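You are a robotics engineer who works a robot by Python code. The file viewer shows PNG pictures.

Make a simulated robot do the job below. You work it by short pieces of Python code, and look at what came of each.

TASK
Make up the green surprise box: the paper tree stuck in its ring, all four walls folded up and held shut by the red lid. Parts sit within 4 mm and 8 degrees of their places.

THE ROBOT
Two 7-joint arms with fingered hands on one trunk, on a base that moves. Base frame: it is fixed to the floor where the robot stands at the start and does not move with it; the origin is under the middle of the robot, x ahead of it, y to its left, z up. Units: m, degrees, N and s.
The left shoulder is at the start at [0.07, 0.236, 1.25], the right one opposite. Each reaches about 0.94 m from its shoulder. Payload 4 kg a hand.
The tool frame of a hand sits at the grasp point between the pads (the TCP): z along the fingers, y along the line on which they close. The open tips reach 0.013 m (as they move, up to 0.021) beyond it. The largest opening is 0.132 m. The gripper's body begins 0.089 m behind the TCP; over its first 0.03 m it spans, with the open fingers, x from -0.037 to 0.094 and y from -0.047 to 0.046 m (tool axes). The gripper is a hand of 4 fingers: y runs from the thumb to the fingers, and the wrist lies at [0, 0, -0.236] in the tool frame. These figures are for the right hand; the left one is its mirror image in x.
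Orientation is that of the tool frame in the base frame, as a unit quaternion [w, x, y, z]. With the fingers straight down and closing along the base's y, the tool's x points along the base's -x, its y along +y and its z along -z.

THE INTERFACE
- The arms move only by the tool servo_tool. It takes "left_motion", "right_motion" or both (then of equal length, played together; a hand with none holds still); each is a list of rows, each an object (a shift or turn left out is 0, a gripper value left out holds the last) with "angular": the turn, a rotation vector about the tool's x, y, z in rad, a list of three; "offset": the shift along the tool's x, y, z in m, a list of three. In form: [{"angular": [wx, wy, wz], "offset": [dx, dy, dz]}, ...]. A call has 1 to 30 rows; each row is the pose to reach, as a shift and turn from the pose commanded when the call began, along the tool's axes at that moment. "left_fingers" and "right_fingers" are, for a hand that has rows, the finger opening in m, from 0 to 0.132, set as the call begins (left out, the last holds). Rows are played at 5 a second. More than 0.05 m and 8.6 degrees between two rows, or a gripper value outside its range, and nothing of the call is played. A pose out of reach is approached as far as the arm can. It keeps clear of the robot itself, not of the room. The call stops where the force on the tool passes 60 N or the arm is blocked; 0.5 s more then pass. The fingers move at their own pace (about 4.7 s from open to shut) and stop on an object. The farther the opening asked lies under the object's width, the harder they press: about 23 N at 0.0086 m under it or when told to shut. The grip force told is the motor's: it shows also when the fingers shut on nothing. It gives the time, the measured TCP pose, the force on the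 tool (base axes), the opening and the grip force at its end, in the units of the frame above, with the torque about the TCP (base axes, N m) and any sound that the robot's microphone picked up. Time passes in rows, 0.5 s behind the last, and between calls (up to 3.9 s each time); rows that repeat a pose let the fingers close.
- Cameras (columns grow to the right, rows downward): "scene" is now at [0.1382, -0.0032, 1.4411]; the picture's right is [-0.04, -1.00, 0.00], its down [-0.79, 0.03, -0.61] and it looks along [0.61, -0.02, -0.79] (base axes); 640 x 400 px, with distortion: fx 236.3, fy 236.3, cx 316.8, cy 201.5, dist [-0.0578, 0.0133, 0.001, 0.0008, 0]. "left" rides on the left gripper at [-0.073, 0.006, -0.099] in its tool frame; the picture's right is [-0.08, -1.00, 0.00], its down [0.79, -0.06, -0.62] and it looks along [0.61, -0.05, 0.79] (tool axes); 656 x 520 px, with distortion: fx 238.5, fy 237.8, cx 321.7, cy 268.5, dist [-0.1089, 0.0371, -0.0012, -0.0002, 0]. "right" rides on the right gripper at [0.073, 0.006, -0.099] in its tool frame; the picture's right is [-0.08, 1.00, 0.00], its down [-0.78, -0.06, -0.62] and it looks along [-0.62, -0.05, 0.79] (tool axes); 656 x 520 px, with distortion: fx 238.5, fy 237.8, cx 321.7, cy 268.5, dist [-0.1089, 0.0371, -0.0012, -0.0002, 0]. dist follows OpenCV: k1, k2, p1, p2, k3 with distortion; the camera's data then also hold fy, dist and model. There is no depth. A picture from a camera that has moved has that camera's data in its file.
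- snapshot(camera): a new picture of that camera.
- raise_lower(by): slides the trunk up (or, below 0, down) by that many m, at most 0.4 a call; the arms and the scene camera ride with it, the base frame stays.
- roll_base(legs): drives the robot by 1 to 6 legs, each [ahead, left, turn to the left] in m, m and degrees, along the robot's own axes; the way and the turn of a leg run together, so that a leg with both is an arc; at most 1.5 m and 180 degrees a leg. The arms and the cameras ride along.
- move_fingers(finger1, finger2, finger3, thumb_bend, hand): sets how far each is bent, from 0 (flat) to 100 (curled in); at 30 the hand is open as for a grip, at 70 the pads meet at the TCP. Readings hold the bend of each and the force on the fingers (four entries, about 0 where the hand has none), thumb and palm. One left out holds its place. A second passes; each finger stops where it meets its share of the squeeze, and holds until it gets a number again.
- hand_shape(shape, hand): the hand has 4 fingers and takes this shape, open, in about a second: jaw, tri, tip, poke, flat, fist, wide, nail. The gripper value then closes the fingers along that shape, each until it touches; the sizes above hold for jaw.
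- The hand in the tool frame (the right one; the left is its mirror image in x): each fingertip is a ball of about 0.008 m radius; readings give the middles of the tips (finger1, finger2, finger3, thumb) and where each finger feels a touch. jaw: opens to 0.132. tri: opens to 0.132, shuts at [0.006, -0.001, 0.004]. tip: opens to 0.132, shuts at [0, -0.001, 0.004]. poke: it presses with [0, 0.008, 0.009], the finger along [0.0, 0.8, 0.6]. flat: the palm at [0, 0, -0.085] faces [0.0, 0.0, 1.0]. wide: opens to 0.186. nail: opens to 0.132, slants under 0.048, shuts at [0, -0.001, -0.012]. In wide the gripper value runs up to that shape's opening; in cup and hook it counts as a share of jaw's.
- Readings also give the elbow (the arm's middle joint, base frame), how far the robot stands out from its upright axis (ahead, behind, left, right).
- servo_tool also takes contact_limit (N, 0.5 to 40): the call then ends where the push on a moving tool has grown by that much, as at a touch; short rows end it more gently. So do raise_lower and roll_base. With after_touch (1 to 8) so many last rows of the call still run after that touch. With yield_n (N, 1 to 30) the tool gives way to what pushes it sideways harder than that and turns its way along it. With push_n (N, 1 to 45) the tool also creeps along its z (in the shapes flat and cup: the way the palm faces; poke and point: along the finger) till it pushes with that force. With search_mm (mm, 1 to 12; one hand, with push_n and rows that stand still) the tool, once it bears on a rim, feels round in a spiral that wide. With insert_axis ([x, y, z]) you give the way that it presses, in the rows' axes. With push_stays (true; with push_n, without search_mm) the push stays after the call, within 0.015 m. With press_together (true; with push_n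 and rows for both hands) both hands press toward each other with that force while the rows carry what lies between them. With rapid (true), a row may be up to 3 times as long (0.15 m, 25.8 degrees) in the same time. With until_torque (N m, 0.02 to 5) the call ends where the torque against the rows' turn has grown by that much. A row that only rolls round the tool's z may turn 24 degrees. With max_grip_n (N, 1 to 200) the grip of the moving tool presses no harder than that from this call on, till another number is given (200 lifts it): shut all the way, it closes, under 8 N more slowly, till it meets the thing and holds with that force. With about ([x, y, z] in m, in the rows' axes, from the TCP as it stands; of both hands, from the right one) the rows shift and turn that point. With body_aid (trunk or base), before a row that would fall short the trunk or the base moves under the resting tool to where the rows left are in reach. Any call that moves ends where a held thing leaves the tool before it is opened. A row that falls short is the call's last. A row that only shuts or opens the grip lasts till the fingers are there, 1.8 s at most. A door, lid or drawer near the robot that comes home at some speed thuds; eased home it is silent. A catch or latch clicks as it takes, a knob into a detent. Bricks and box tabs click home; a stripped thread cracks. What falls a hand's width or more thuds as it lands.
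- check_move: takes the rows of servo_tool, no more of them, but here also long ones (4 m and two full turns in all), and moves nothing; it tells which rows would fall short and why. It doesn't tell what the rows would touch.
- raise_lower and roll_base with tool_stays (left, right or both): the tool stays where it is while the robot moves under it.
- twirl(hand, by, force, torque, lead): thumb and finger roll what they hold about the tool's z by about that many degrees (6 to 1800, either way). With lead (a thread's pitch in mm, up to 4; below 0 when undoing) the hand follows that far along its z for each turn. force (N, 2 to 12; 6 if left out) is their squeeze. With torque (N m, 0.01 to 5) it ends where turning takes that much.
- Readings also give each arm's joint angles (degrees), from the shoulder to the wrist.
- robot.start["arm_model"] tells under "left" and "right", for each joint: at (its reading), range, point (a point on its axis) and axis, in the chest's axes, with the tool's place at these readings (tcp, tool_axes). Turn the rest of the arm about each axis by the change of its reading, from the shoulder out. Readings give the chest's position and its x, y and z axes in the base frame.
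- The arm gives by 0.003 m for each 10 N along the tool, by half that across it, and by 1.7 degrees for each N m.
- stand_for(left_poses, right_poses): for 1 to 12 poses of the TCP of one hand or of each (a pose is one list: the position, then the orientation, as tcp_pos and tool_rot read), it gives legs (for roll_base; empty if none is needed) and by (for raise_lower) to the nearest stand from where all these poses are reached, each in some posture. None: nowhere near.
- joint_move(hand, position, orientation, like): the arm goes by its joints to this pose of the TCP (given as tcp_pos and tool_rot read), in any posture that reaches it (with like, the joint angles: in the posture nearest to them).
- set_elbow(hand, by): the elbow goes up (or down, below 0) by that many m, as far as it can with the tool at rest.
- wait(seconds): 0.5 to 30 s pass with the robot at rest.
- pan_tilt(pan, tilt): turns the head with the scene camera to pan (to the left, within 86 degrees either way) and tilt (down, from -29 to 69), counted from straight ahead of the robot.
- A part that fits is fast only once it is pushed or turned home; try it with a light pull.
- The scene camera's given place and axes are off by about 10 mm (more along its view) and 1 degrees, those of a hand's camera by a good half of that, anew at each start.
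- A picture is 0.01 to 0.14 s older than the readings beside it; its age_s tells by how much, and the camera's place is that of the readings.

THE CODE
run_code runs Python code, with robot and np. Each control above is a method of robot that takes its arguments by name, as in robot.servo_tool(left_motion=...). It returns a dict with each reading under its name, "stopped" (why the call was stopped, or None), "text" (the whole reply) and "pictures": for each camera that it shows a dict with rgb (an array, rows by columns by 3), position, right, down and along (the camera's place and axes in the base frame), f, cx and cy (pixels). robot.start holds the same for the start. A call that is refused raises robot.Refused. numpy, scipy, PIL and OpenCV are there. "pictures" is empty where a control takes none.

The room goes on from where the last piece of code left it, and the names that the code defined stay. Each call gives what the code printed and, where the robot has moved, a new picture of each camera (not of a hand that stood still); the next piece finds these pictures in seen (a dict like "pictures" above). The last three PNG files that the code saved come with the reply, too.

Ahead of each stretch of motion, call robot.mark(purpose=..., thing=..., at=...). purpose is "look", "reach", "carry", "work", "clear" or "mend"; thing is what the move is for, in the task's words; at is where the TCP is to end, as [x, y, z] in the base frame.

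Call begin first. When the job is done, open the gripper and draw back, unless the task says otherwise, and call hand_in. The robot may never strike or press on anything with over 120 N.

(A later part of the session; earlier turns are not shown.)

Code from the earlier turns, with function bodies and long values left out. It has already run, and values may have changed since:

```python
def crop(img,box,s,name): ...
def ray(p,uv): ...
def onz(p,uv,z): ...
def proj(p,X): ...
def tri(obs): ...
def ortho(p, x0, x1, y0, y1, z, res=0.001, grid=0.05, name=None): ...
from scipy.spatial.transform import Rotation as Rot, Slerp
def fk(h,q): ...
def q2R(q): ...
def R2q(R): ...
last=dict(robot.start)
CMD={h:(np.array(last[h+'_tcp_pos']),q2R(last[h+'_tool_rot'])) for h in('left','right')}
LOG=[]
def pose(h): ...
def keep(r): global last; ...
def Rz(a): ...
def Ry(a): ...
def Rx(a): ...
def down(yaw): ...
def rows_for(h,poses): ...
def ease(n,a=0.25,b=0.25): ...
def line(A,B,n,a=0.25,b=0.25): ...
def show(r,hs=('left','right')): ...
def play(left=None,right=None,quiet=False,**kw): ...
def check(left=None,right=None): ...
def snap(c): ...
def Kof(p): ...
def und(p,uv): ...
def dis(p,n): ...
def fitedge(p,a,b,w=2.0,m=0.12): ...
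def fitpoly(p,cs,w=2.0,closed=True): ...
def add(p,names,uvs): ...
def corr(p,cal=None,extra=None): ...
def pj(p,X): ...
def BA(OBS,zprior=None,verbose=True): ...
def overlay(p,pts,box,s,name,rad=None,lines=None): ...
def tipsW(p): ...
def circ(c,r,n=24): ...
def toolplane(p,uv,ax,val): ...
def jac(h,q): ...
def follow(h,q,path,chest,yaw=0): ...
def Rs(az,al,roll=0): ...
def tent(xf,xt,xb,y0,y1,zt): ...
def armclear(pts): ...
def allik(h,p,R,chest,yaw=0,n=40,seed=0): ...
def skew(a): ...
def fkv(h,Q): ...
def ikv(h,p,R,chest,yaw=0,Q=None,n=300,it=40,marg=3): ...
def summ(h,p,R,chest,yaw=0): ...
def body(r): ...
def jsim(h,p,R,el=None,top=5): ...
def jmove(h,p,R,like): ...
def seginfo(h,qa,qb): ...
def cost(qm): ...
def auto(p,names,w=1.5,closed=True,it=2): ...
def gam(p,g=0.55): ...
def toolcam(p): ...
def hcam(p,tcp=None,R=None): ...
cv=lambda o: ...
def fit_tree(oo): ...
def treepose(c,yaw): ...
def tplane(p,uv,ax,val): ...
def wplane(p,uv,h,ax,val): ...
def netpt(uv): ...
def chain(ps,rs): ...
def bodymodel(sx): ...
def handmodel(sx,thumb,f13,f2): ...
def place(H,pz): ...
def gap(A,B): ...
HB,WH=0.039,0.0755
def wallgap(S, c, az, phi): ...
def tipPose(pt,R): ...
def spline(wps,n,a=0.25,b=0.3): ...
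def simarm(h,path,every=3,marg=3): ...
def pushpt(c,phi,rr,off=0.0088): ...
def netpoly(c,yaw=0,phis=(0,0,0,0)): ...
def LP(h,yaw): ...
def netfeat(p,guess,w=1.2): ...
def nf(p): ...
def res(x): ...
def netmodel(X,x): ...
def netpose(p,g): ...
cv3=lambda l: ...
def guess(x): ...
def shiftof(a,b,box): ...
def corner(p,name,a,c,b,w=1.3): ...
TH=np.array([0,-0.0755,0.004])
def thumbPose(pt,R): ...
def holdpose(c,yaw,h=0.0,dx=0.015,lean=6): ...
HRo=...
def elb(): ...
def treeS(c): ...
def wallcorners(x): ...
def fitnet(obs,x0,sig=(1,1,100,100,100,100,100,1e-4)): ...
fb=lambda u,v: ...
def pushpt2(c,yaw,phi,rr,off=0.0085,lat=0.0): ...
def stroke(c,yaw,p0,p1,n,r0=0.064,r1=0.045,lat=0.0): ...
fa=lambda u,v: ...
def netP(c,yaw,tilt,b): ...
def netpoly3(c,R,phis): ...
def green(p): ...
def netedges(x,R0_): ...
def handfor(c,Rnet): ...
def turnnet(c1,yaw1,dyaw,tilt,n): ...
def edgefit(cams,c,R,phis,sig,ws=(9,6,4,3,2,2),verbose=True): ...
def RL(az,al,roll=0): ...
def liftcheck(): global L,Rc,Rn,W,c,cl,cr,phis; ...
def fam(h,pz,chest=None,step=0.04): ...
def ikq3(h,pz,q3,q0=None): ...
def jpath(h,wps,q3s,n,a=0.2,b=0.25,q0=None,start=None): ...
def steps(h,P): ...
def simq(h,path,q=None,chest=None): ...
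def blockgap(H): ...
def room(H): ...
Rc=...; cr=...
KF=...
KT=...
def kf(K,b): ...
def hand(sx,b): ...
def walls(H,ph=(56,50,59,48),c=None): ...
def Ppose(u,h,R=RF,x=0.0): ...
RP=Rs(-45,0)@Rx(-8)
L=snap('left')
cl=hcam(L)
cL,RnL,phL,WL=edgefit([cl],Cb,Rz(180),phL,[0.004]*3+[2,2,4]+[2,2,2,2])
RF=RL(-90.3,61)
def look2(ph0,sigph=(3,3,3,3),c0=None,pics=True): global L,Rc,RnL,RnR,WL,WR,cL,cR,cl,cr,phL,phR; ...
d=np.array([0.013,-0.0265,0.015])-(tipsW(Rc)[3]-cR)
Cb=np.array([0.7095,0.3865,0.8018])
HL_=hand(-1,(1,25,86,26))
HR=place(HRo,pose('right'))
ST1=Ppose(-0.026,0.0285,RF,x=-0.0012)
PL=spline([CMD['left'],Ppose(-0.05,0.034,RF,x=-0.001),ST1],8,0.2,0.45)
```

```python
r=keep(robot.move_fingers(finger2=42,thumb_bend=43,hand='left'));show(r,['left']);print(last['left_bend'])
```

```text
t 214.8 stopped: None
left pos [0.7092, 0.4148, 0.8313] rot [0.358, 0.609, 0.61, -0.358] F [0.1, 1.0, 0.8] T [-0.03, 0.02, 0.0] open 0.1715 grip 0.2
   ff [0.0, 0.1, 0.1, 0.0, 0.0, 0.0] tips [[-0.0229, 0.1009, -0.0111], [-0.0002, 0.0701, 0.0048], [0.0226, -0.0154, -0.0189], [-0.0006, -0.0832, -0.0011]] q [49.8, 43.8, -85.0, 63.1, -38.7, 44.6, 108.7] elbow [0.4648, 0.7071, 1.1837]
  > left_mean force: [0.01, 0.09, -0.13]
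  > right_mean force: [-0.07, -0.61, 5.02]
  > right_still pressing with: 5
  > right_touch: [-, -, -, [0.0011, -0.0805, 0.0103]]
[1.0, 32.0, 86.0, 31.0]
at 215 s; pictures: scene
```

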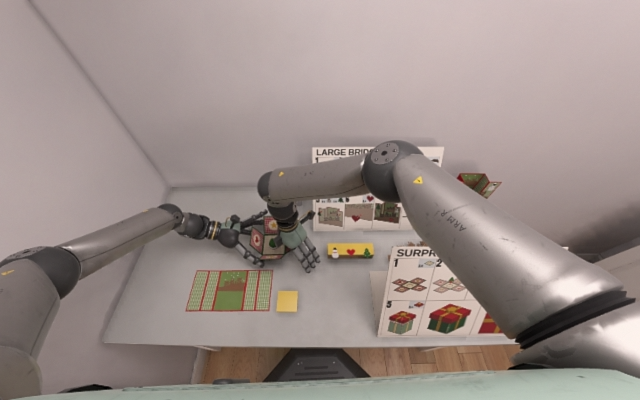

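```python
look2([57,69,56,48],(5,5,5,3));print(L['state']['left_bend'],L['tips'],[ (e['t'],e['state']['left_bend'],e['state']['left_fingertips'][3]) for e in LOG[-6:]]);print(r['text'])
```

```text
c [0.7099 0.3853 0.8012] drot [0.2 0.1 0.1] phis [60.5 68.  55.1 48.1] n [29 20 34 28] med px 0.2
c [0.7103 0.3854 0.8029] drot [0.2 0.4 0.3] phis [61.4 64.2 56.7 49.8] n [11 12 28 21] med px 0.22
[1.0, 32.0, 86.0, 31.0] [[-0.0229  0.1009 -0.0111]
 [-0.0002  0.0701  0.0048]
 [ 0.0226 -0.0154 -0.0189]
 [-0.0006 -0.0832 -0.0011]] [(211.4, [1.0, 25.0, 86.0, 28.0], [0.0007, -0.083, -0.0005]), (211.4, [1.0, 25.0, 86.0, 28.0], [0.0007, -0.083, -0.0005]), (213.5, [1.0, 25.0, 86.0, 28.0], [0.0007, -0.083, -0.0005]), (213.5, [1.0, 25.0, 86.0, 28.0], [0.0007, -0.083, -0.0005]), (214.8, [1.0, 32.0, 86.0, 31.0], [-0.0006, -0.0832, -0.0011]), (214.8, [1.0, 32.0, 86.0, 31.0], [-0.0006, -0.0832, -0.0011])]
time: 214.8
left_tcp_pos: [0.7092, 0.4148, 0.8313]
left_tool_rot: [0.358, 0.609, 0.61, -0.358]
left_wrist_force: [0.1, 1.0, 0.8]
left_mean force: [0.01, 0.09, -0.13]
left_torque: [-0.03, 0.02, 0.0]
left_opening: 0.1715
left_grasp_force: 0.2
left_shape: fingers
left_bend: [1.0, 32.0, 86.0, 31.0]
left_finger forces: [0.0, 0.1, 0.1, 0.0, 0.0, 0.0]
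left_fingertips: [[-0.0229, 0.1009, -0.0111], [-0.0002, 0.0701, 0.0048], [0.0226, -0.0154, -0.0189], [-0.0006, -0.0832, -0.0011]]
left_joint angles: [49.8, 43.8, -85.0, 63.1, -38.7, 44.6, 108.7]
left_elbow: [0.4648, 0.7071, 1.1837]
right_tcp_pos: [0.6687, 0.3055, 0.8233]
right_tool_rot: [0.06, 0.922, -0.383, -0.027]
right_wrist_force: [0.0, -0.7, 4.8]
right_mean force: [-0.07, -0.61, 5.02]
right_still pressing with: 5
right_torque: [0.24, -0.31, 0.0]
right_opening: 0.1319
right_grasp_force: 0.0
right_shape: jaw
right_bend: [30.0, 29.0, 30.0, 30.0]
right_finger forces: [0.1, 0.0, 0.0, 0.0, 5.0, 0.0]
right_fingertips: [[0.023, 0.0741, 0.0051], [-0.0001, 0.0748, 0.0051], [-0.0227, 0.0742, 0.0057], [-0.0001, -0.0756, 0.0037]]
right_touch: [-, -, -, [0.0011, -0.0805, 0.0103]]
right_joint angles: [79.9, -12.1, -123.5, 59.7, -64.1, 10.2, -59.4]
right_elbow: [0.5793, 0.1163, 1.2794]
trunk travel left (down, up): [-0.837, 0.103]
robot x, y, heading: [0.1833, 0.2493, -0.3]
stands out: [0.637, 0.288, 0.524, 0.302]
chest position: [0.1893, 0.2559, 1.3564]
chest axes: [[1.0, -0.002, -0.0034], [0.002, 1.0, -0.0016], [0.0034, 0.0016, 1.0]]
head pan, tilt: [-2.1, 52.4]
at 215 s; pictures: a.png, b.png
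```

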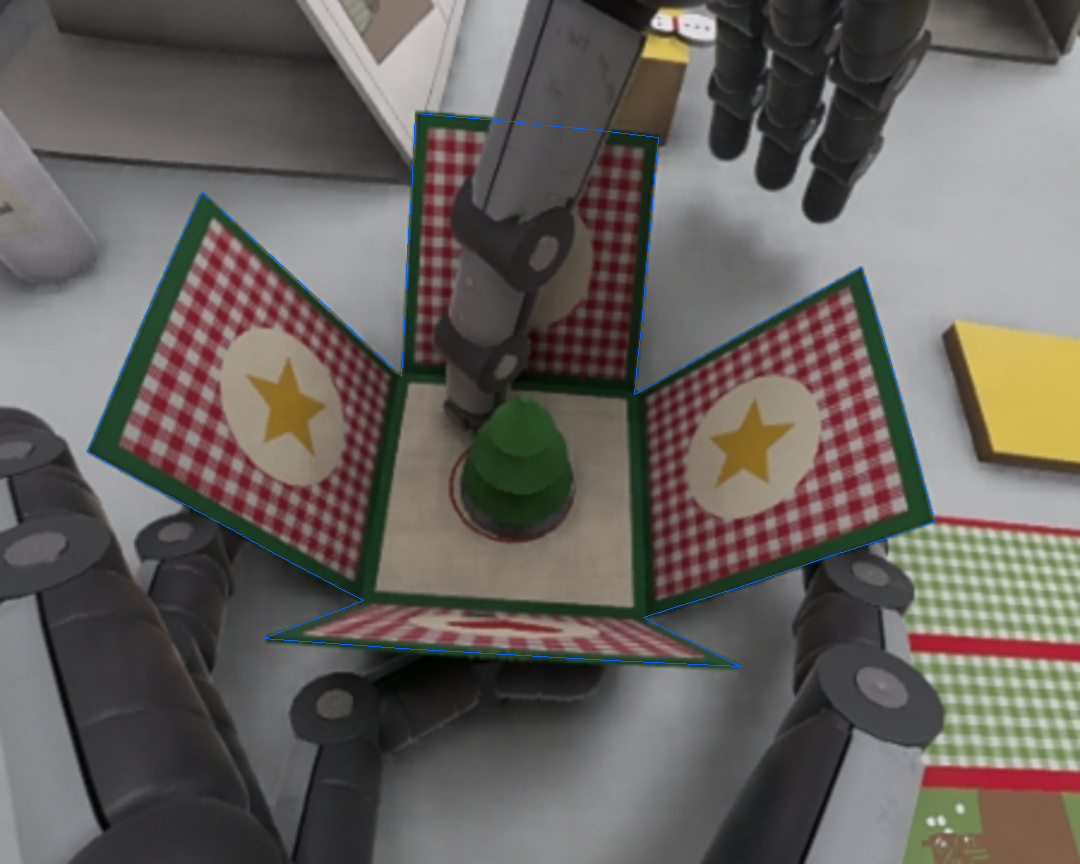

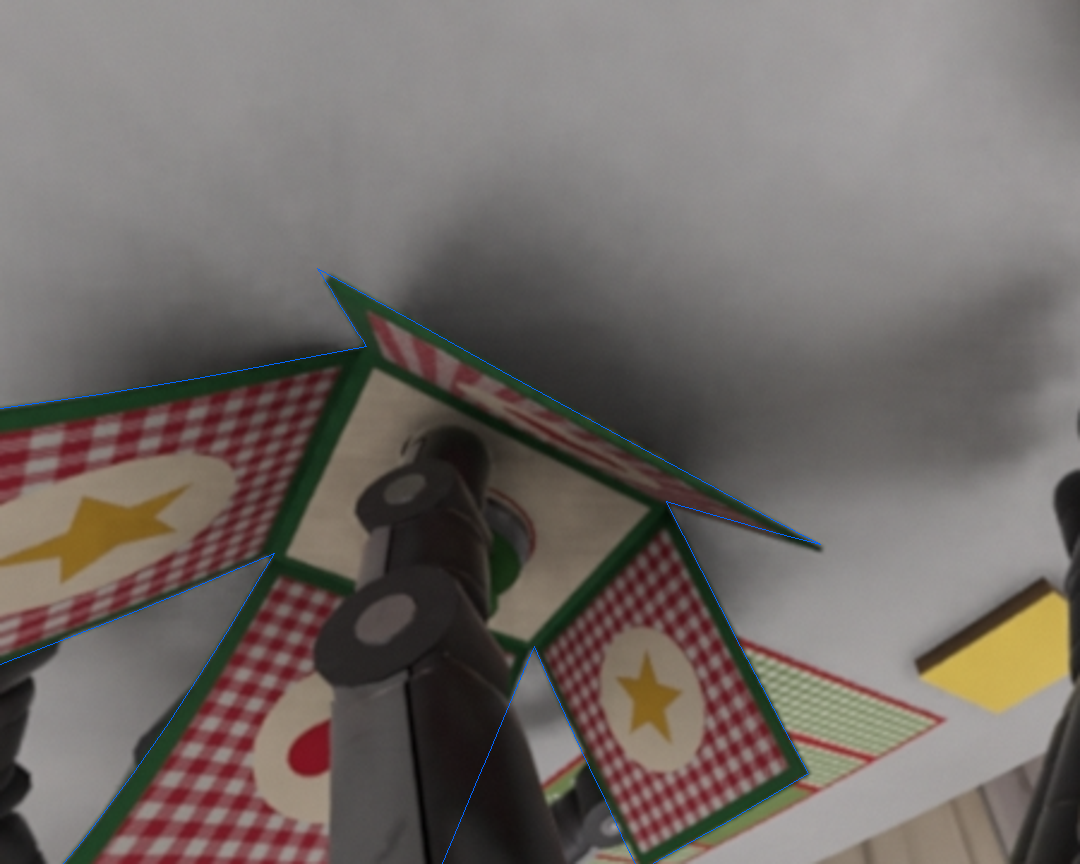

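```python
A=CMD['left'];play(left=line(A,(A[0]+[0,-0.002,0.0005],A[1]),3));print(last['left_bend'])
def lfit(ph0,sig=(6,6,6,3),name='a.png',ws=(14,9,6,4,3,2,2)):
    global L,cl,cL,RnL,phL,WL
    L=snap('left');cl=hcam(L);cL,RnL,phL,WL=edgefit([cl],cL,RnL,ph0,[0.003,0.003,0.002]+[1,1,3]+list(sig),ws=ws)
    overlay(cl,[],np.array([100,40,550,400]),2.4,name,lines=netpoly3(cL,RnL,phL));print((tipsW(L)-cL).round(4))
def phifrom(yt,h): 
    a=yt-0.039;return np.degrees(np.arctan2(h,a)+np.arcsin(0.009/np.hypot(a,h)))
T=np.array(last['left_fingertips']);lfit([max(57,phifrom(T[1,1],0.029)),72,max(55,phifrom(-T[3,1],0.029)),48])
```

```text
t 216.1 stopped: None
left pos [0.709, 0.4128, 0.8323] rot [0.358, 0.609, 0.61, -0.358] F [0.1, 0.3, -0.5] T [-0.04, 0.03, 0.02] open 0.1602 grip 0.3
   ff [0.0, 0.2, 0.2, 0.0, 0.1, 0.1] tips [[-0.0229, 0.1009, -0.0111], [0.0003, 0.0628, 0.0059], [0.0226, -0.0154, -0.0189], [-0.0001, -0.0726, 0.0032]] q [49.8, 43.8, -84.8, 63.4, -38.7, 44.3, 108.9] elbow [0.4648, 0.7071, 1.1837]
  > right_still pressing with: 5
  > right_touch: [-, -, -, [0.0012, -0.08, 0.0109]]
  > left joints allow a turn about the tool's z of: [330.0, -100.0]
[1.0, 37.0, 86.0, 36.0]
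c [0.7098 0.3853 0.8012] drot [-0.1  0.1 -0.1] phis [66.9 72.8 63.1 47.9] n [31  7 35 28] med px 0.2
[[ 0.1001  0.0262  0.0564]
 [ 0.062   0.0226  0.0279]
 [-0.0163  0.055   0.0205]
 [-0.0734  0.0246  0.0296]]
at 216 s; pictures: scene, left, a.png
```

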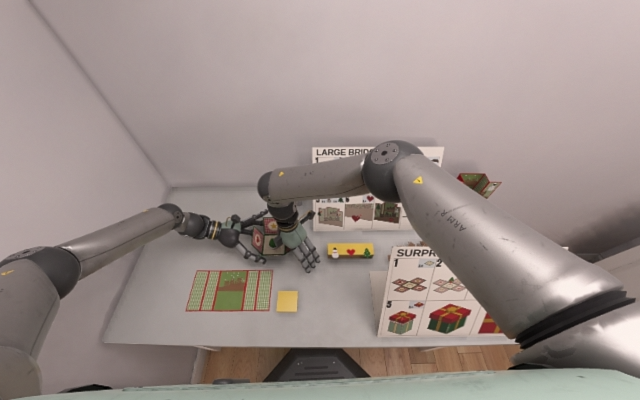

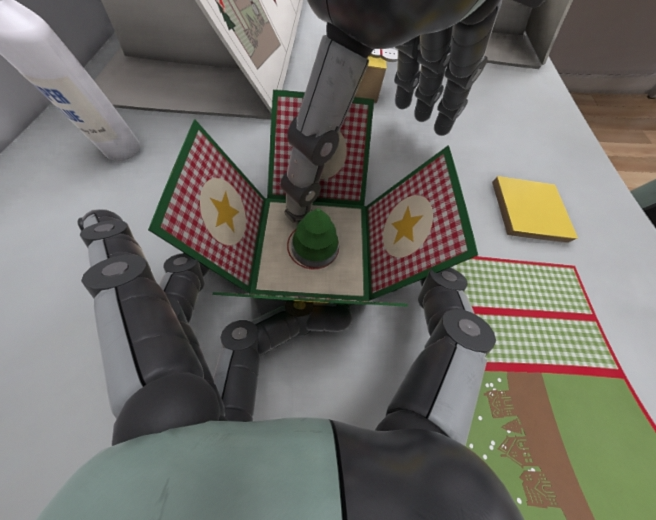

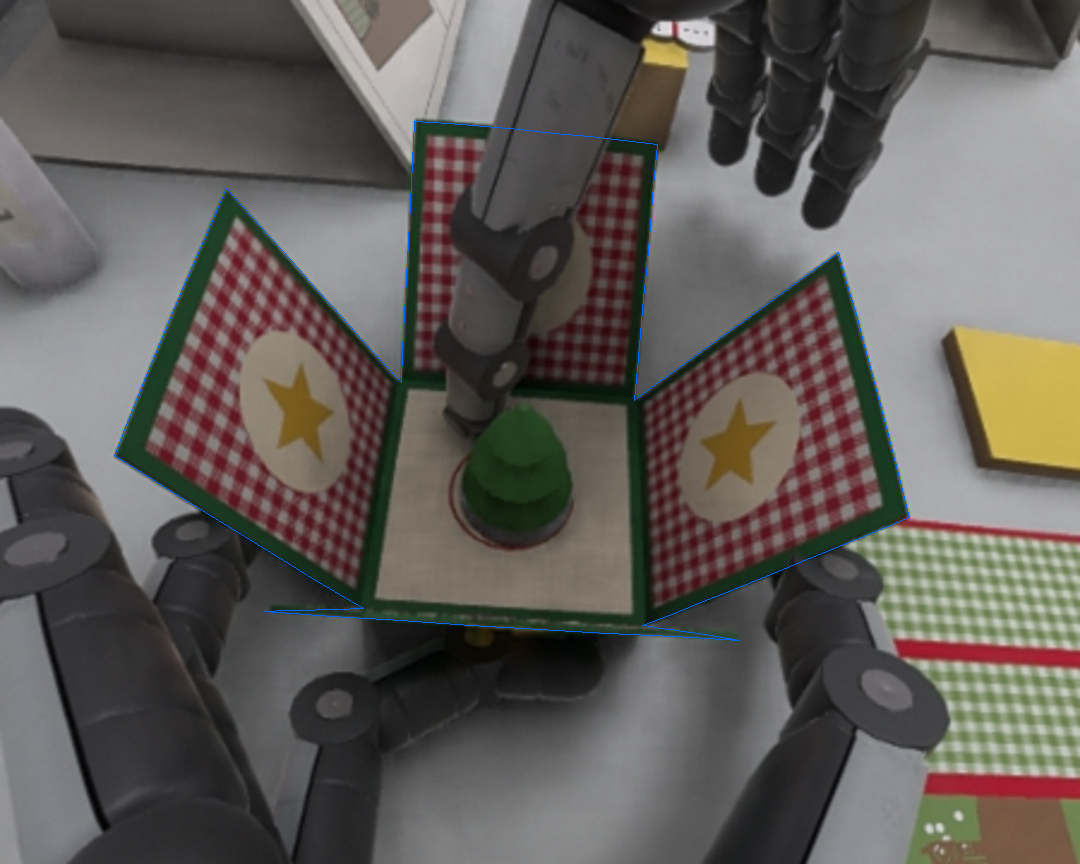

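```python
A=CMD['left'];play(left=[(A[0]+np.array([0,-0.0085*s,0.003*s*s]),A[1]) for s in ease(7,0.4,0.3)]);print(last['left_bend'])
T=np.array(last['left_fingertips']);lfit([max(57,phifrom(T[1,1],0.031)),93,max(66,phifrom(-T[3,1],0.032)+3),48])
```

```text
t 219.3 stopped: None
left pos [0.7089, 0.4033, 0.835] rot [0.358, 0.609, 0.61, -0.358] F [0.0, 0.9, -0.9] T [-0.04, -0.02, -0.04] open 0.1434 grip 0.1
   ff [0.0, 0.2, 0.2, 0.0, 0.1, 0.0] tips [[-0.0229, 0.1014, -0.0108], [0.0003, 0.0551, 0.006], [0.0226, -0.0154, -0.0189], [-0.0002, -0.0537, 0.0037]] q [49.5, 43.7, -84.0, 64.8, -38.6, 42.8, 109.7] elbow [0.465, 0.7049, 1.1847]
  > right_still pressing with: 5
  > right_touch: [-, -, -, [0.0013, -0.0798, 0.0113]]
  > left joints allow a turn about the tool's z of: [330.0, -90.0]
[1.0, 42.0, 86.0, 44.0]
c [0.7094 0.3849 0.8015] drot [-0.3 -0.2  0.1] phis [79.  97.2 82.3 46.7] n [30 27 28 30] med px 0.26
[[ 0.1009  0.0168  0.0587]
 [ 0.0546  0.0134  0.0302]
 [-0.016   0.0459  0.0229]
 [-0.0542  0.015   0.0319]]
at 219 s; pictures: scene, left, a.png
```

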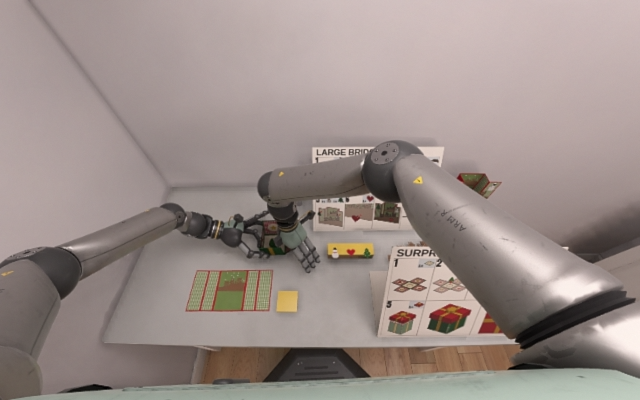

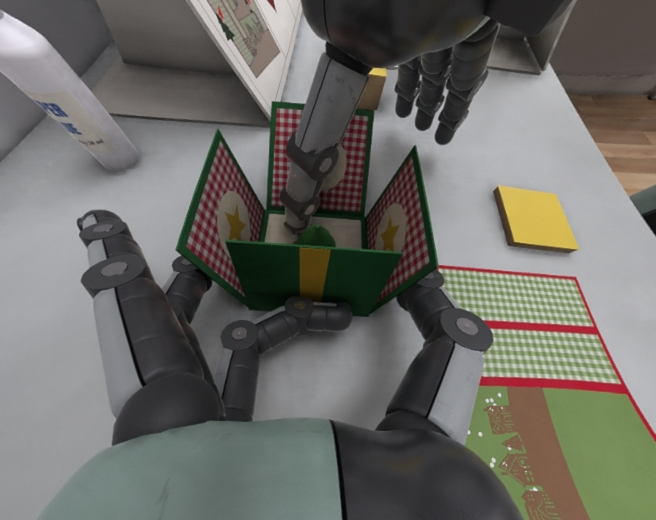

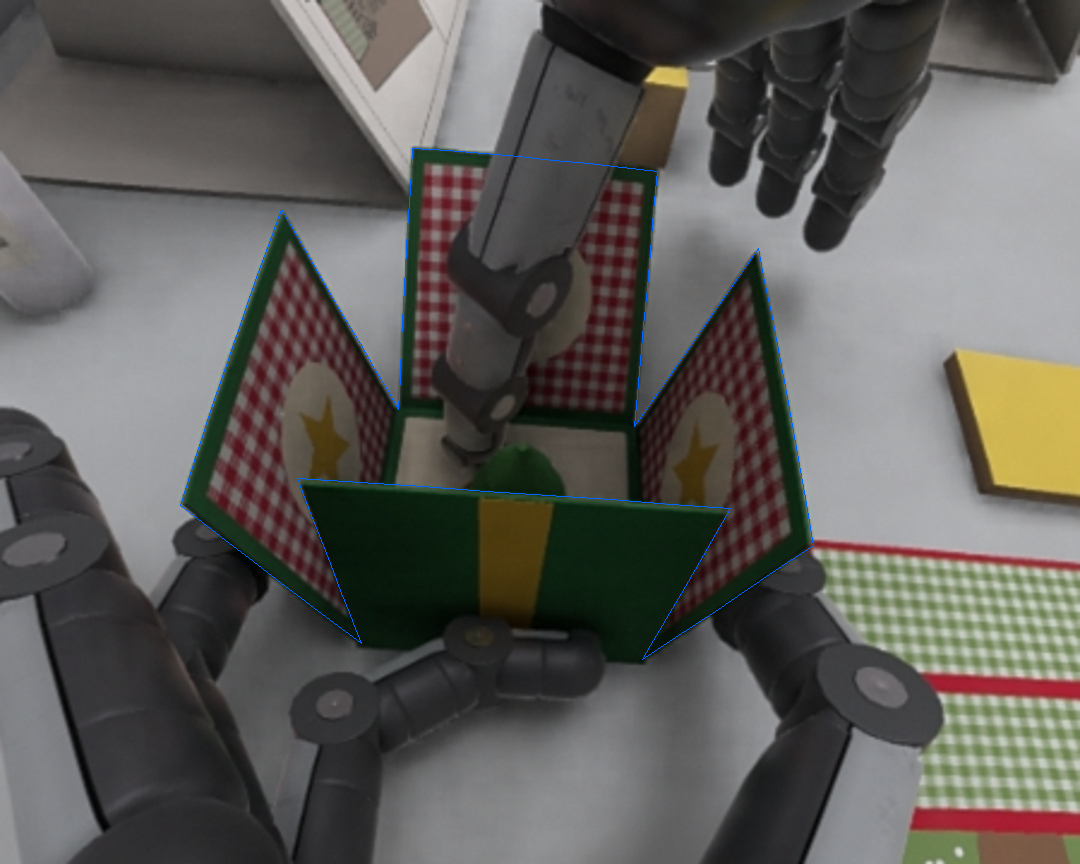

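```python
r=keep(robot.move_fingers(finger2=48.5,thumb_bend=49.5,hand='left'));print(last['left_bend'],last['left_finger forces'])
r=keep(robot.wait(seconds=1.0));show(r,['left']);print(last['left_bend'])
T=np.array(last['left_fingertips']);lfit([phifrom(T[1,1],0.031),97,phifrom(-T[3,1],0.032)+1,48])
```

```text
[1.0, 47.0, 86.0, 50.0] [0.0, 2.5, 1.4, 0.0, 4.2, 0.1]
t 221.7 stopped: None
left pos [0.7094, 0.4033, 0.8349] rot [0.358, 0.609, 0.611, -0.358] F [1.1, 1.6, -0.8] T [0.02, 0.0, -0.01] open 0.1348 grip 3.2
   ff [0.0, 2.9, 0.5, 0.0, 2.5, 0.1] tips [[-0.0229, 0.1014, -0.0108], [-0.0002, 0.0448, 0.0063], [0.0227, -0.0151, -0.0191], [-0.0002, -0.045, 0.0031]] q [49.5, 43.6, -84.0, 64.7, -38.6, 42.9, 109.6] elbow [0.4639, 0.7056, 1.1816]
  > left_mean force: [-0.65, 0.64, 0.21]
  > left_touch: [-, [0.0003, 0.0397, 0.0061], [0.0186, -0.0126, -0.0112], [0.0001, -0.0377, 0.0039]]
  > right_mean force: [-0.11, -0.42, 5.64]
  > right_still pressing with: 5
  > right_touch: [-, -, -, [0.0003, -0.0754, 0.0117]]
[1.0, 47.0, 86.0, 49.0]
c [0.7098 0.3866 0.8043] drot [ 0.6 -0.2 -0.2] phis [93.4 96.2 93.9 43.3] n [24 26 22 30] med px 0.3
[[ 0.101   0.0152  0.0558]
 [ 0.0444  0.0112  0.0277]
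 [-0.0156  0.0444  0.0202]
 [-0.0454  0.0138  0.0294]]
at 222 s; pictures: scene, left, a.png
```

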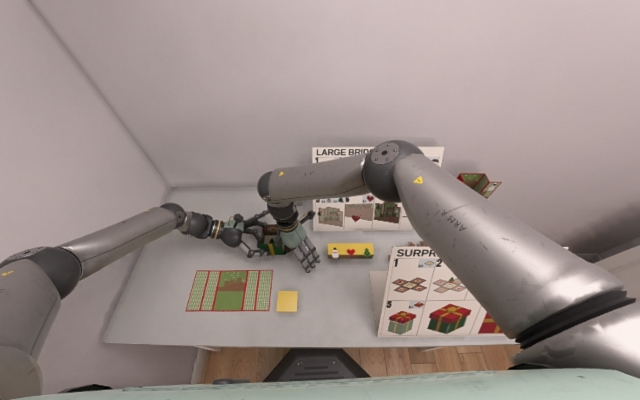

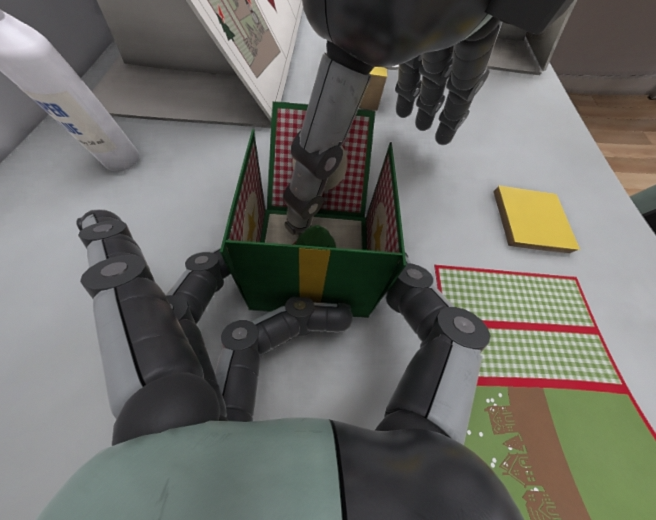

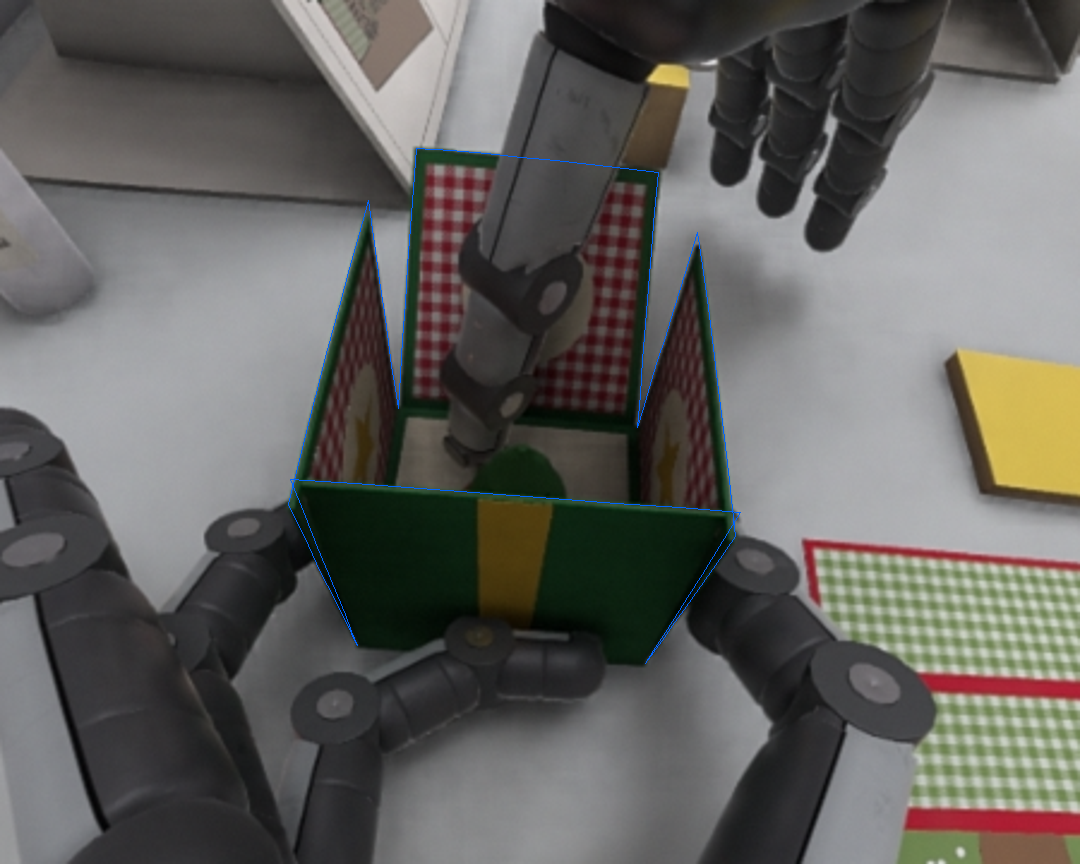

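```python
print(pose('right')[0],last['right_fingertips'])
CMD['right']=(np.array([0.6693,0.3050,0.8210]),RP)
Cb=np.array([0.7100,0.3852,0.8013])
RW=Rx(15)@Rs(-76,0)@Rx(-8)
def tp(u,h,R,x=0.005): return thumbPose(Cb+[x,-u,h],R)
def arc(ph,r=0.066,off=0.009):
    a=np.radians(ph);return (HB+r*np.cos(a)+off*np.sin(a),r*np.sin(a)-off*np.cos(a))
sl=Slerp([0,1],Rot.from_matrix([RP,RW]));Rm=lambda s:sl(s).as_matrix()
PR=spline([CMD['right'],tp(0.031,0.03,Rm(0.08),0.011),tp(0.06,0.068,Rm(0.55),0.008),tp(0.094,0.075,Rm(0.9)),tp(0.106,0.058,RW),tp(0.099,0.046,RW)],13,0.2,0.15)
PR+=[tp(*arc(p),RW) for p in 46+(86-46)*ease(8,0.1,0.35)]
HLw=place(hand(-1,(1,47,86,49)),pose('left'));HRo=hand(1,(30,30,30,30))
for s in PR:
    H=place(HRo,s);print((s[0]+s[1]@TH-Cb).round(3),walls(H,(94,49,93.5,96)),gap(H,HLw).round(3),room(H))
o=simq('right',PR);print(steps('right',PR),len(o),len(PR),o[-1][0].round(0),min(armclear(p)[0] for q,p in o));check(right=PR)
```

```text
[0.669  0.3058 0.8236] [[0.023, 0.0741, 0.0051], [-0.0001, 0.0748, 0.0051], [-0.0227, 0.0742, 0.0057], [-0.0002, -0.0754, 0.0045]]
[ 0.012 -0.028  0.008] [0.02, 0.006, 0.018, 0.057] 0.04 {'desk': 0.001, 'block': 0.019, 'c1': 0.153, 'c2': 0.066}
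[ 0.012 -0.029  0.017] [0.023, 0.011, 0.018, 0.057] 0.039 {'desk': 0.01, 'block': 0.019, 'c1': 0.153, 'c2': 0.071}
[ 0.011 -0.031  0.03 ] [0.027, 0.018, 0.018, 0.058] 0.04 {'desk': 0.023, 'block': 0.019, 'c1': 0.153, 'c2': 0.079}
[ 0.011 -0.036  0.042] [0.03, 0.022, 0.017, 0.062] 0.045 {'desk': 0.035, 'block': 0.024, 'c1': 0.153, 'c2': 0.087}
[ 0.011 -0.042  0.052] [0.033, 0.024, 0.017, 0.067] 0.053 {'desk': 0.045, 'block': 0.028, 'c1': 0.151, 'c2': 0.096}
[ 0.01 -0.05  0.06] [0.036, 0.023, 0.02, 0.074] 0.062 {'desk': 0.054, 'block': 0.033, 'c1': 0.149, 'c2': 0.104}
[ 0.008 -0.06   0.068] [0.039, 0.021, 0.027, 0.083] 0.074 {'desk': 0.061, 'block': 0.039, 'c1': 0.146, 'c2': 0.1}
[ 0.007 -0.071  0.074] [0.045, 0.017, 0.036, 0.094] 0.086 {'desk': 0.068, 'block': 0.045, 'c1': 0.141, 'c2': 0.095}
[ 0.005 -0.084  0.077] [0.053, 0.013, 0.047, 0.107] 0.099 {'desk': 0.07, 'block': 0.049, 'c1': 0.13, 'c2': 0.089}
[ 0.005 -0.097  0.073] [0.064, 0.01, 0.059, 0.12] 0.109 {'desk': 0.066, 'block': 0.047, 'c1': 0.115, 'c2': 0.08}
[ 0.005 -0.106  0.061] [0.071, 0.01, 0.067, 0.13] 0.113 {'desk': 0.054, 'block': 0.041, 'c1': 0.104, 'c2': 0.071}
[ 0.005 -0.102  0.05 ] [0.068, 0.007, 0.063, 0.127] 0.108 {'desk': 0.043, 'block': 0.038, 'c1': 0.105, 'c2': 0.069}
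[ 0.005 -0.099  0.046] [0.066, 0.005, 0.061, 0.124] 0.104 {'desk': 0.039, 'block': 0.038, 'c1': 0.106, 'c2': 0.069}
[ 0.005 -0.088  0.045] [0.058, -0.005, 0.052, 0.114] 0.094 {'desk': 0.038, 'block': 0.042, 'c1': 0.113, 'c2': 0.075}
[ 0.005 -0.083  0.05 ] [0.053, -0.008, 0.047, 0.108] 0.09 {'desk': 0.043, 'block': 0.046, 'c1': 0.117, 'c2': 0.08}
[ 0.005 -0.077  0.055] [0.049, -0.001, 0.042, 0.102] 0.086 {'desk': 0.048, 'block': 0.051, 'c1': 0.122, 'c2': 0.085}
[ 0.005 -0.071  0.059] [0.044, 0.006, 0.037, 0.095] 0.081 {'desk': 0.052, 'block': 0.057, 'c1': 0.127, 'c2': 0.091}
[ 0.005 -0.064  0.062] [0.039, 0.014, 0.032, 0.088] 0.076 {'desk': 0.055, 'block': 0.062, 'c1': 0.132, 'c2': 0.097}
[ 0.005 -0.058  0.064] [0.036, 0.02, 0.028, 0.081] 0.072 {'desk': 0.057, 'block': 0.068, 'c1': 0.137, 'c2': 0.102}
[ 0.005 -0.054  0.065] [0.034, 0.023, 0.026, 0.077] 0.069 {'desk': 0.058, 'block': 0.071, 'c1': 0.141, 'c2': 0.105}
[ 0.005 -0.053  0.065] [0.033, 0.025, 0.025, 0.076] 0.068 {'desk': 0.058, 'block': 0.072, 'c1': 0.142, 'c2': 0.106}
(np.float64(0.0134), np.float64(4.5)) 21 21 [  79.    9. -107.   83.  -59.    2.  -31.] 0.069
every row is in reach
right fingertips at the last pose, as now bent (base frame): [[0.576, 0.27, 0.871], [0.571, 0.292, 0.877], [0.565, 0.313, 0.882], [0.714, 0.332, 0.866]]
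at 222 s; pictures: scene
```

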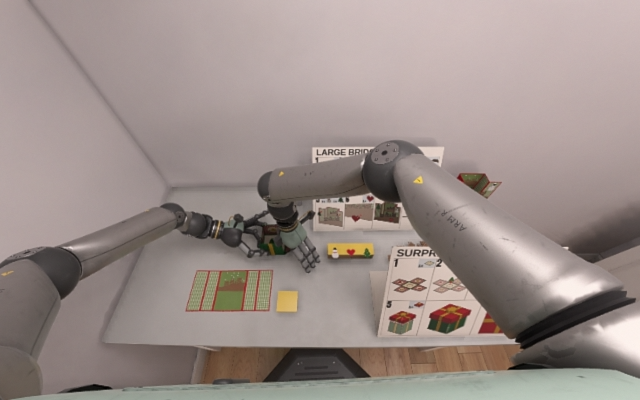

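```python
robot.mark(purpose='work',thing='last wall of the box (fold up)',at=tp(*arc(96),RW)[0].round(3).tolist())
play(right=PR);elb();print(last['left_finger forces'],last['left_bend'],last['left_tcp_pos'])
cL=Cb.copy();RnL=Rz(179.8)
lfit([93.4,96.5,93.9,86],(1,2,1,8),ws=(9,6,4,3,2,2))
Rc=snap('right');print(tipsW(Rc)[3]-Cb)
```

```text
t 226.4 stopped: None
right pos [0.6416, 0.3098, 0.876] rot [-0.046, 0.788, -0.601, -0.127] F [0.1, 0.9, 0.6] T [-0.03, -0.04, -0.02] open 0.132 grip 0.2
   ff [0.1, 0.0, 0.0, 0.1, 0.0, 0.0] tips [[0.023, 0.0741, 0.0051], [-0.0001, 0.0748, 0.0051], [-0.0227, 0.0742, 0.0057], [0.0, -0.0759, 0.0039]] q [78.6, 9.6, -106.6, 83.8, -60.1, 2.3, -31.8] elbow [0.5929, -0.0115, 1.2766]
  > left_touch: [-, [0.0, 0.0414, 0.0054], [0.0186, -0.0141, -0.0109], [-0.0001, -0.0367, 0.004]]
  > right joints allow a turn about the tool's z of: [210.0, -160.0]
right arm clear of cards (0.09, 0.147)
[0.0, 3.4, 1.0, 0.1, 3.8, 0.0] [1.0, 46.0, 86.0, 50.0] [0.7091, 0.4034, 0.8349]
c [0.7113 0.3869 0.8011] drot [ 1.5  0.  -0.1] phis [92.5 96.2 92.5 84. ] n [24 22 23 35] med px 0.43
[[ 0.0992  0.0149  0.059 ]
 [ 0.0443  0.0119  0.031 ]
 [-0.0174  0.0442  0.0233]
 [-0.0464  0.0144  0.0324]]
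[ 0.0038 -0.0538  0.0649]
at 226 s; pictures: scene, right, a.png
```

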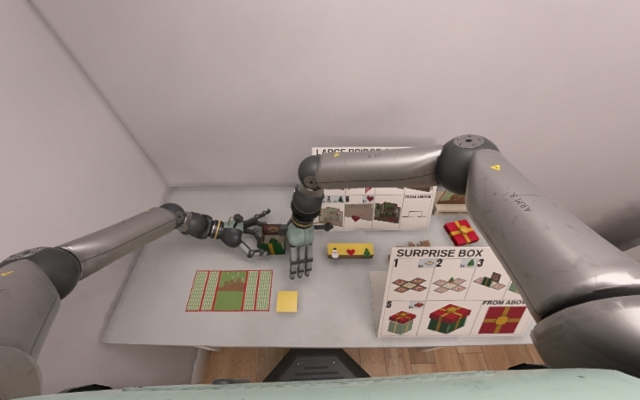

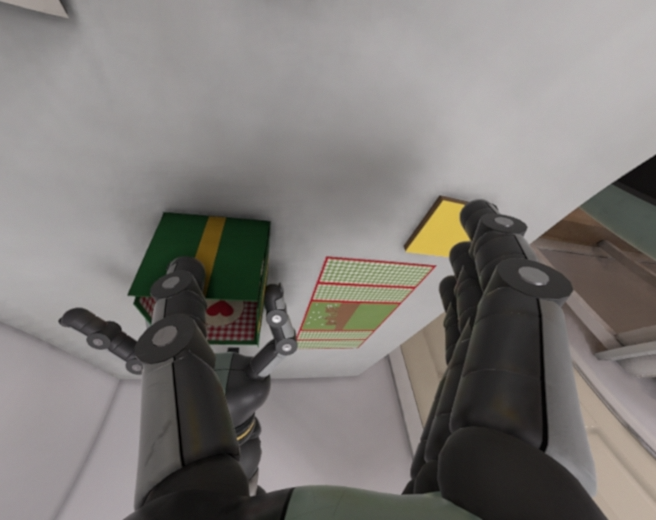

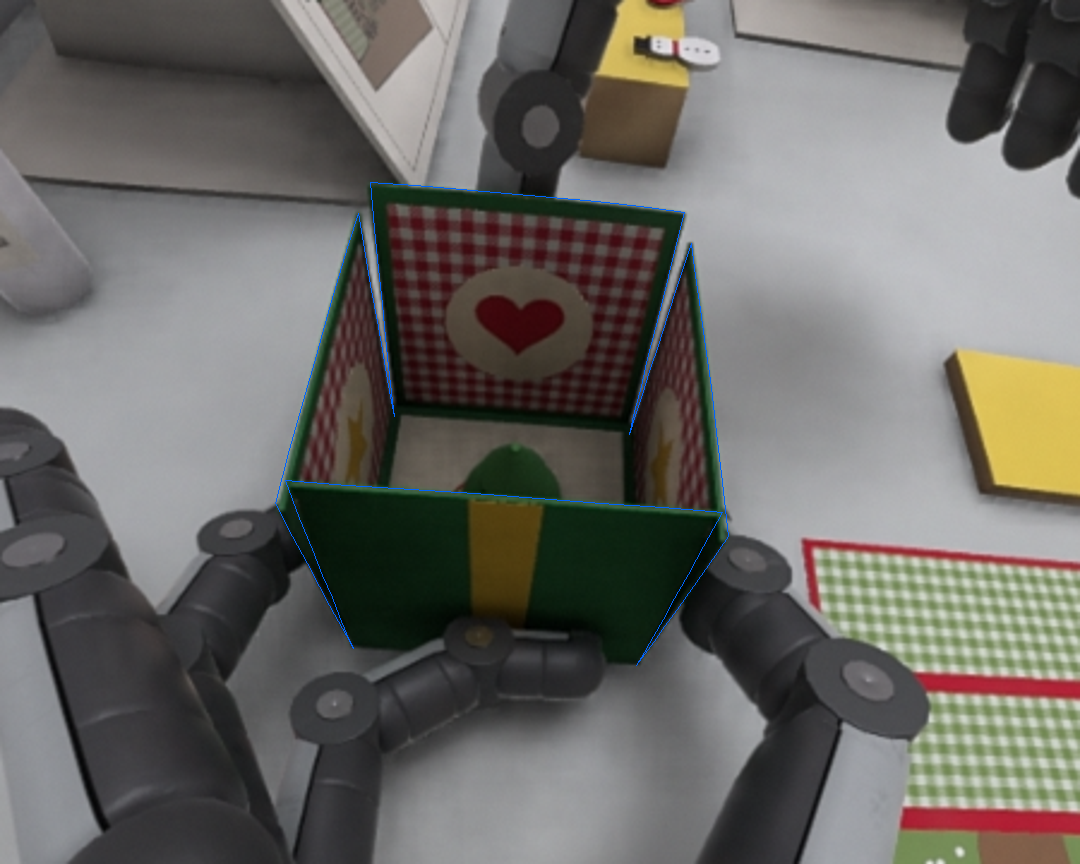

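```python
r=keep(robot.move_fingers(finger2=45.5,thumb_bend=47.3,hand='left'));show(r,['left']);print(last['left_bend'])
lfit([91,96,91,85],(3,3,3,4),ws=(9,6,4,3,2,2));print(Rot.from_matrix(RnL@Rz(180)).as_euler('xyz',degrees=True))
```

```text
t 227.3 stopped: None
left pos [0.7091, 0.4035, 0.8348] rot [0.358, 0.609, 0.61, -0.358] F [-0.3, 0.2, -0.2] T [-0.01, 0.01, -0.03] open 0.1396 grip 0.6
   ff [0.0, 0.1, 0.3, 0.0, 0.1, 0.0] tips [[-0.0229, 0.1014, -0.0108], [-0.0005, 0.0495, 0.0057], [0.0227, -0.0151, -0.0191], [-0.0001, -0.0517, 0.0029]] q [49.4, 43.7, -84.0, 64.8, -38.6, 42.9, 109.6] elbow [0.4666, 0.7045, 1.1825]
  > left_mean force: [0.16, 0.26, 0.31]
  > right_mean force: [0.05, -0.23, -0.24]
[1.0, 44.0, 86.0, 46.0]
c [0.7109 0.3856 0.8001] drot [-0.3 -0.3  0.5] phis [87.8 95.2 97.2 84.8] n [23 25 15 34] med px 0.32
[[ 0.0996  0.0163  0.0599]
 [ 0.0477  0.0128  0.0324]
 [-0.0169  0.0456  0.0242]
 [-0.0535  0.0153  0.0335]]
[ 1.2043 -0.2924  0.1382]
at 227 s; pictures: scene, left, a.png
```

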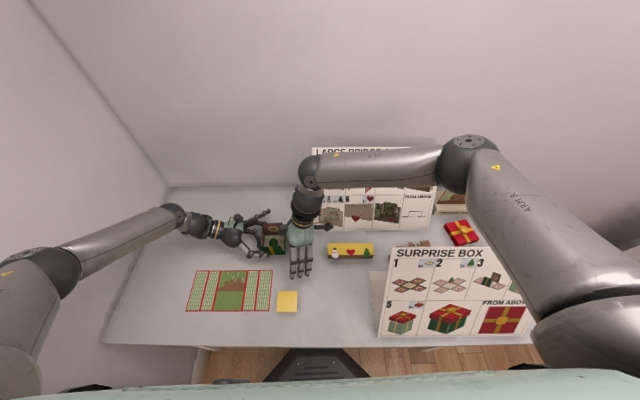

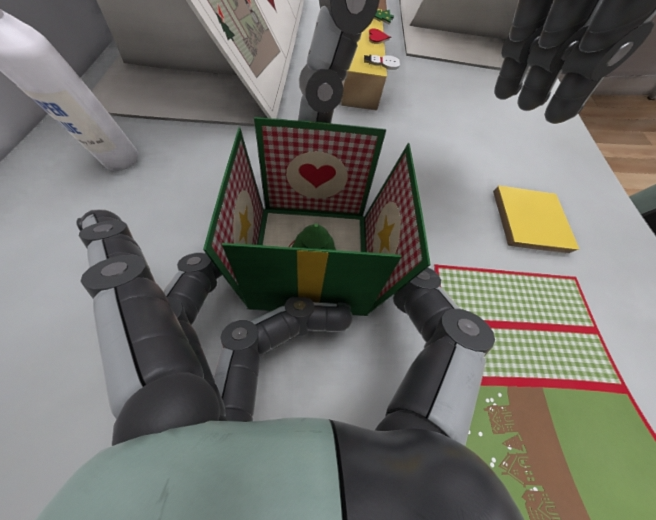

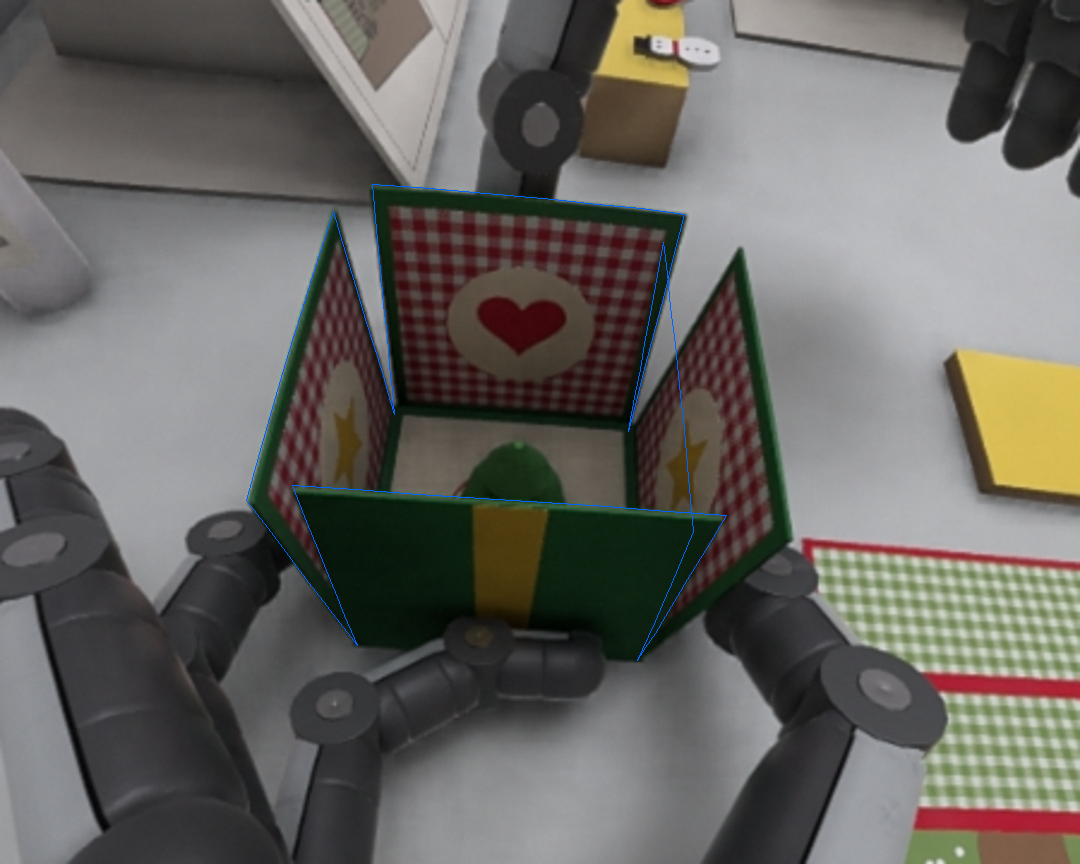

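```python
play(right=[tp(*arc(p),RW) for p in 86+12*ease(3,0.3,0.4)],quiet=True);print(last['left_bend'],last['left_fingertips'],last['left_finger forces'])
lfit([88,95,85,97],(3,3,3,4),ws=(6,4,3,2,2));print(Rot.from_matrix(RnL@Rz(180)).as_euler('xyz',degrees=True))
```

```text
[1.0, 45.0, 86.0, 47.0] [[-0.0229, 0.1014, -0.0108], [-0.0005, 0.0495, 0.0057], [0.0227, -0.0151, -0.0191], [-0.0001, -0.0492, 0.0025]] [0.0, 0.2, 0.3, 0.1, 0.3, 0.0]
c [0.711  0.3855 0.7995] drot [ 0.2 -0.   0.3] phis [88.7 94.7 86.5 98.6] n [23 23 21 34] med px 0.37
[[ 0.0995  0.0164  0.0605]
 [ 0.0476  0.0128  0.0329]
 [-0.0171  0.0457  0.0248]
 [-0.0511  0.0157  0.0342]]
[ 1.4249 -0.3147  0.3937]
at 229 s; pictures: scene, right, a.png
```

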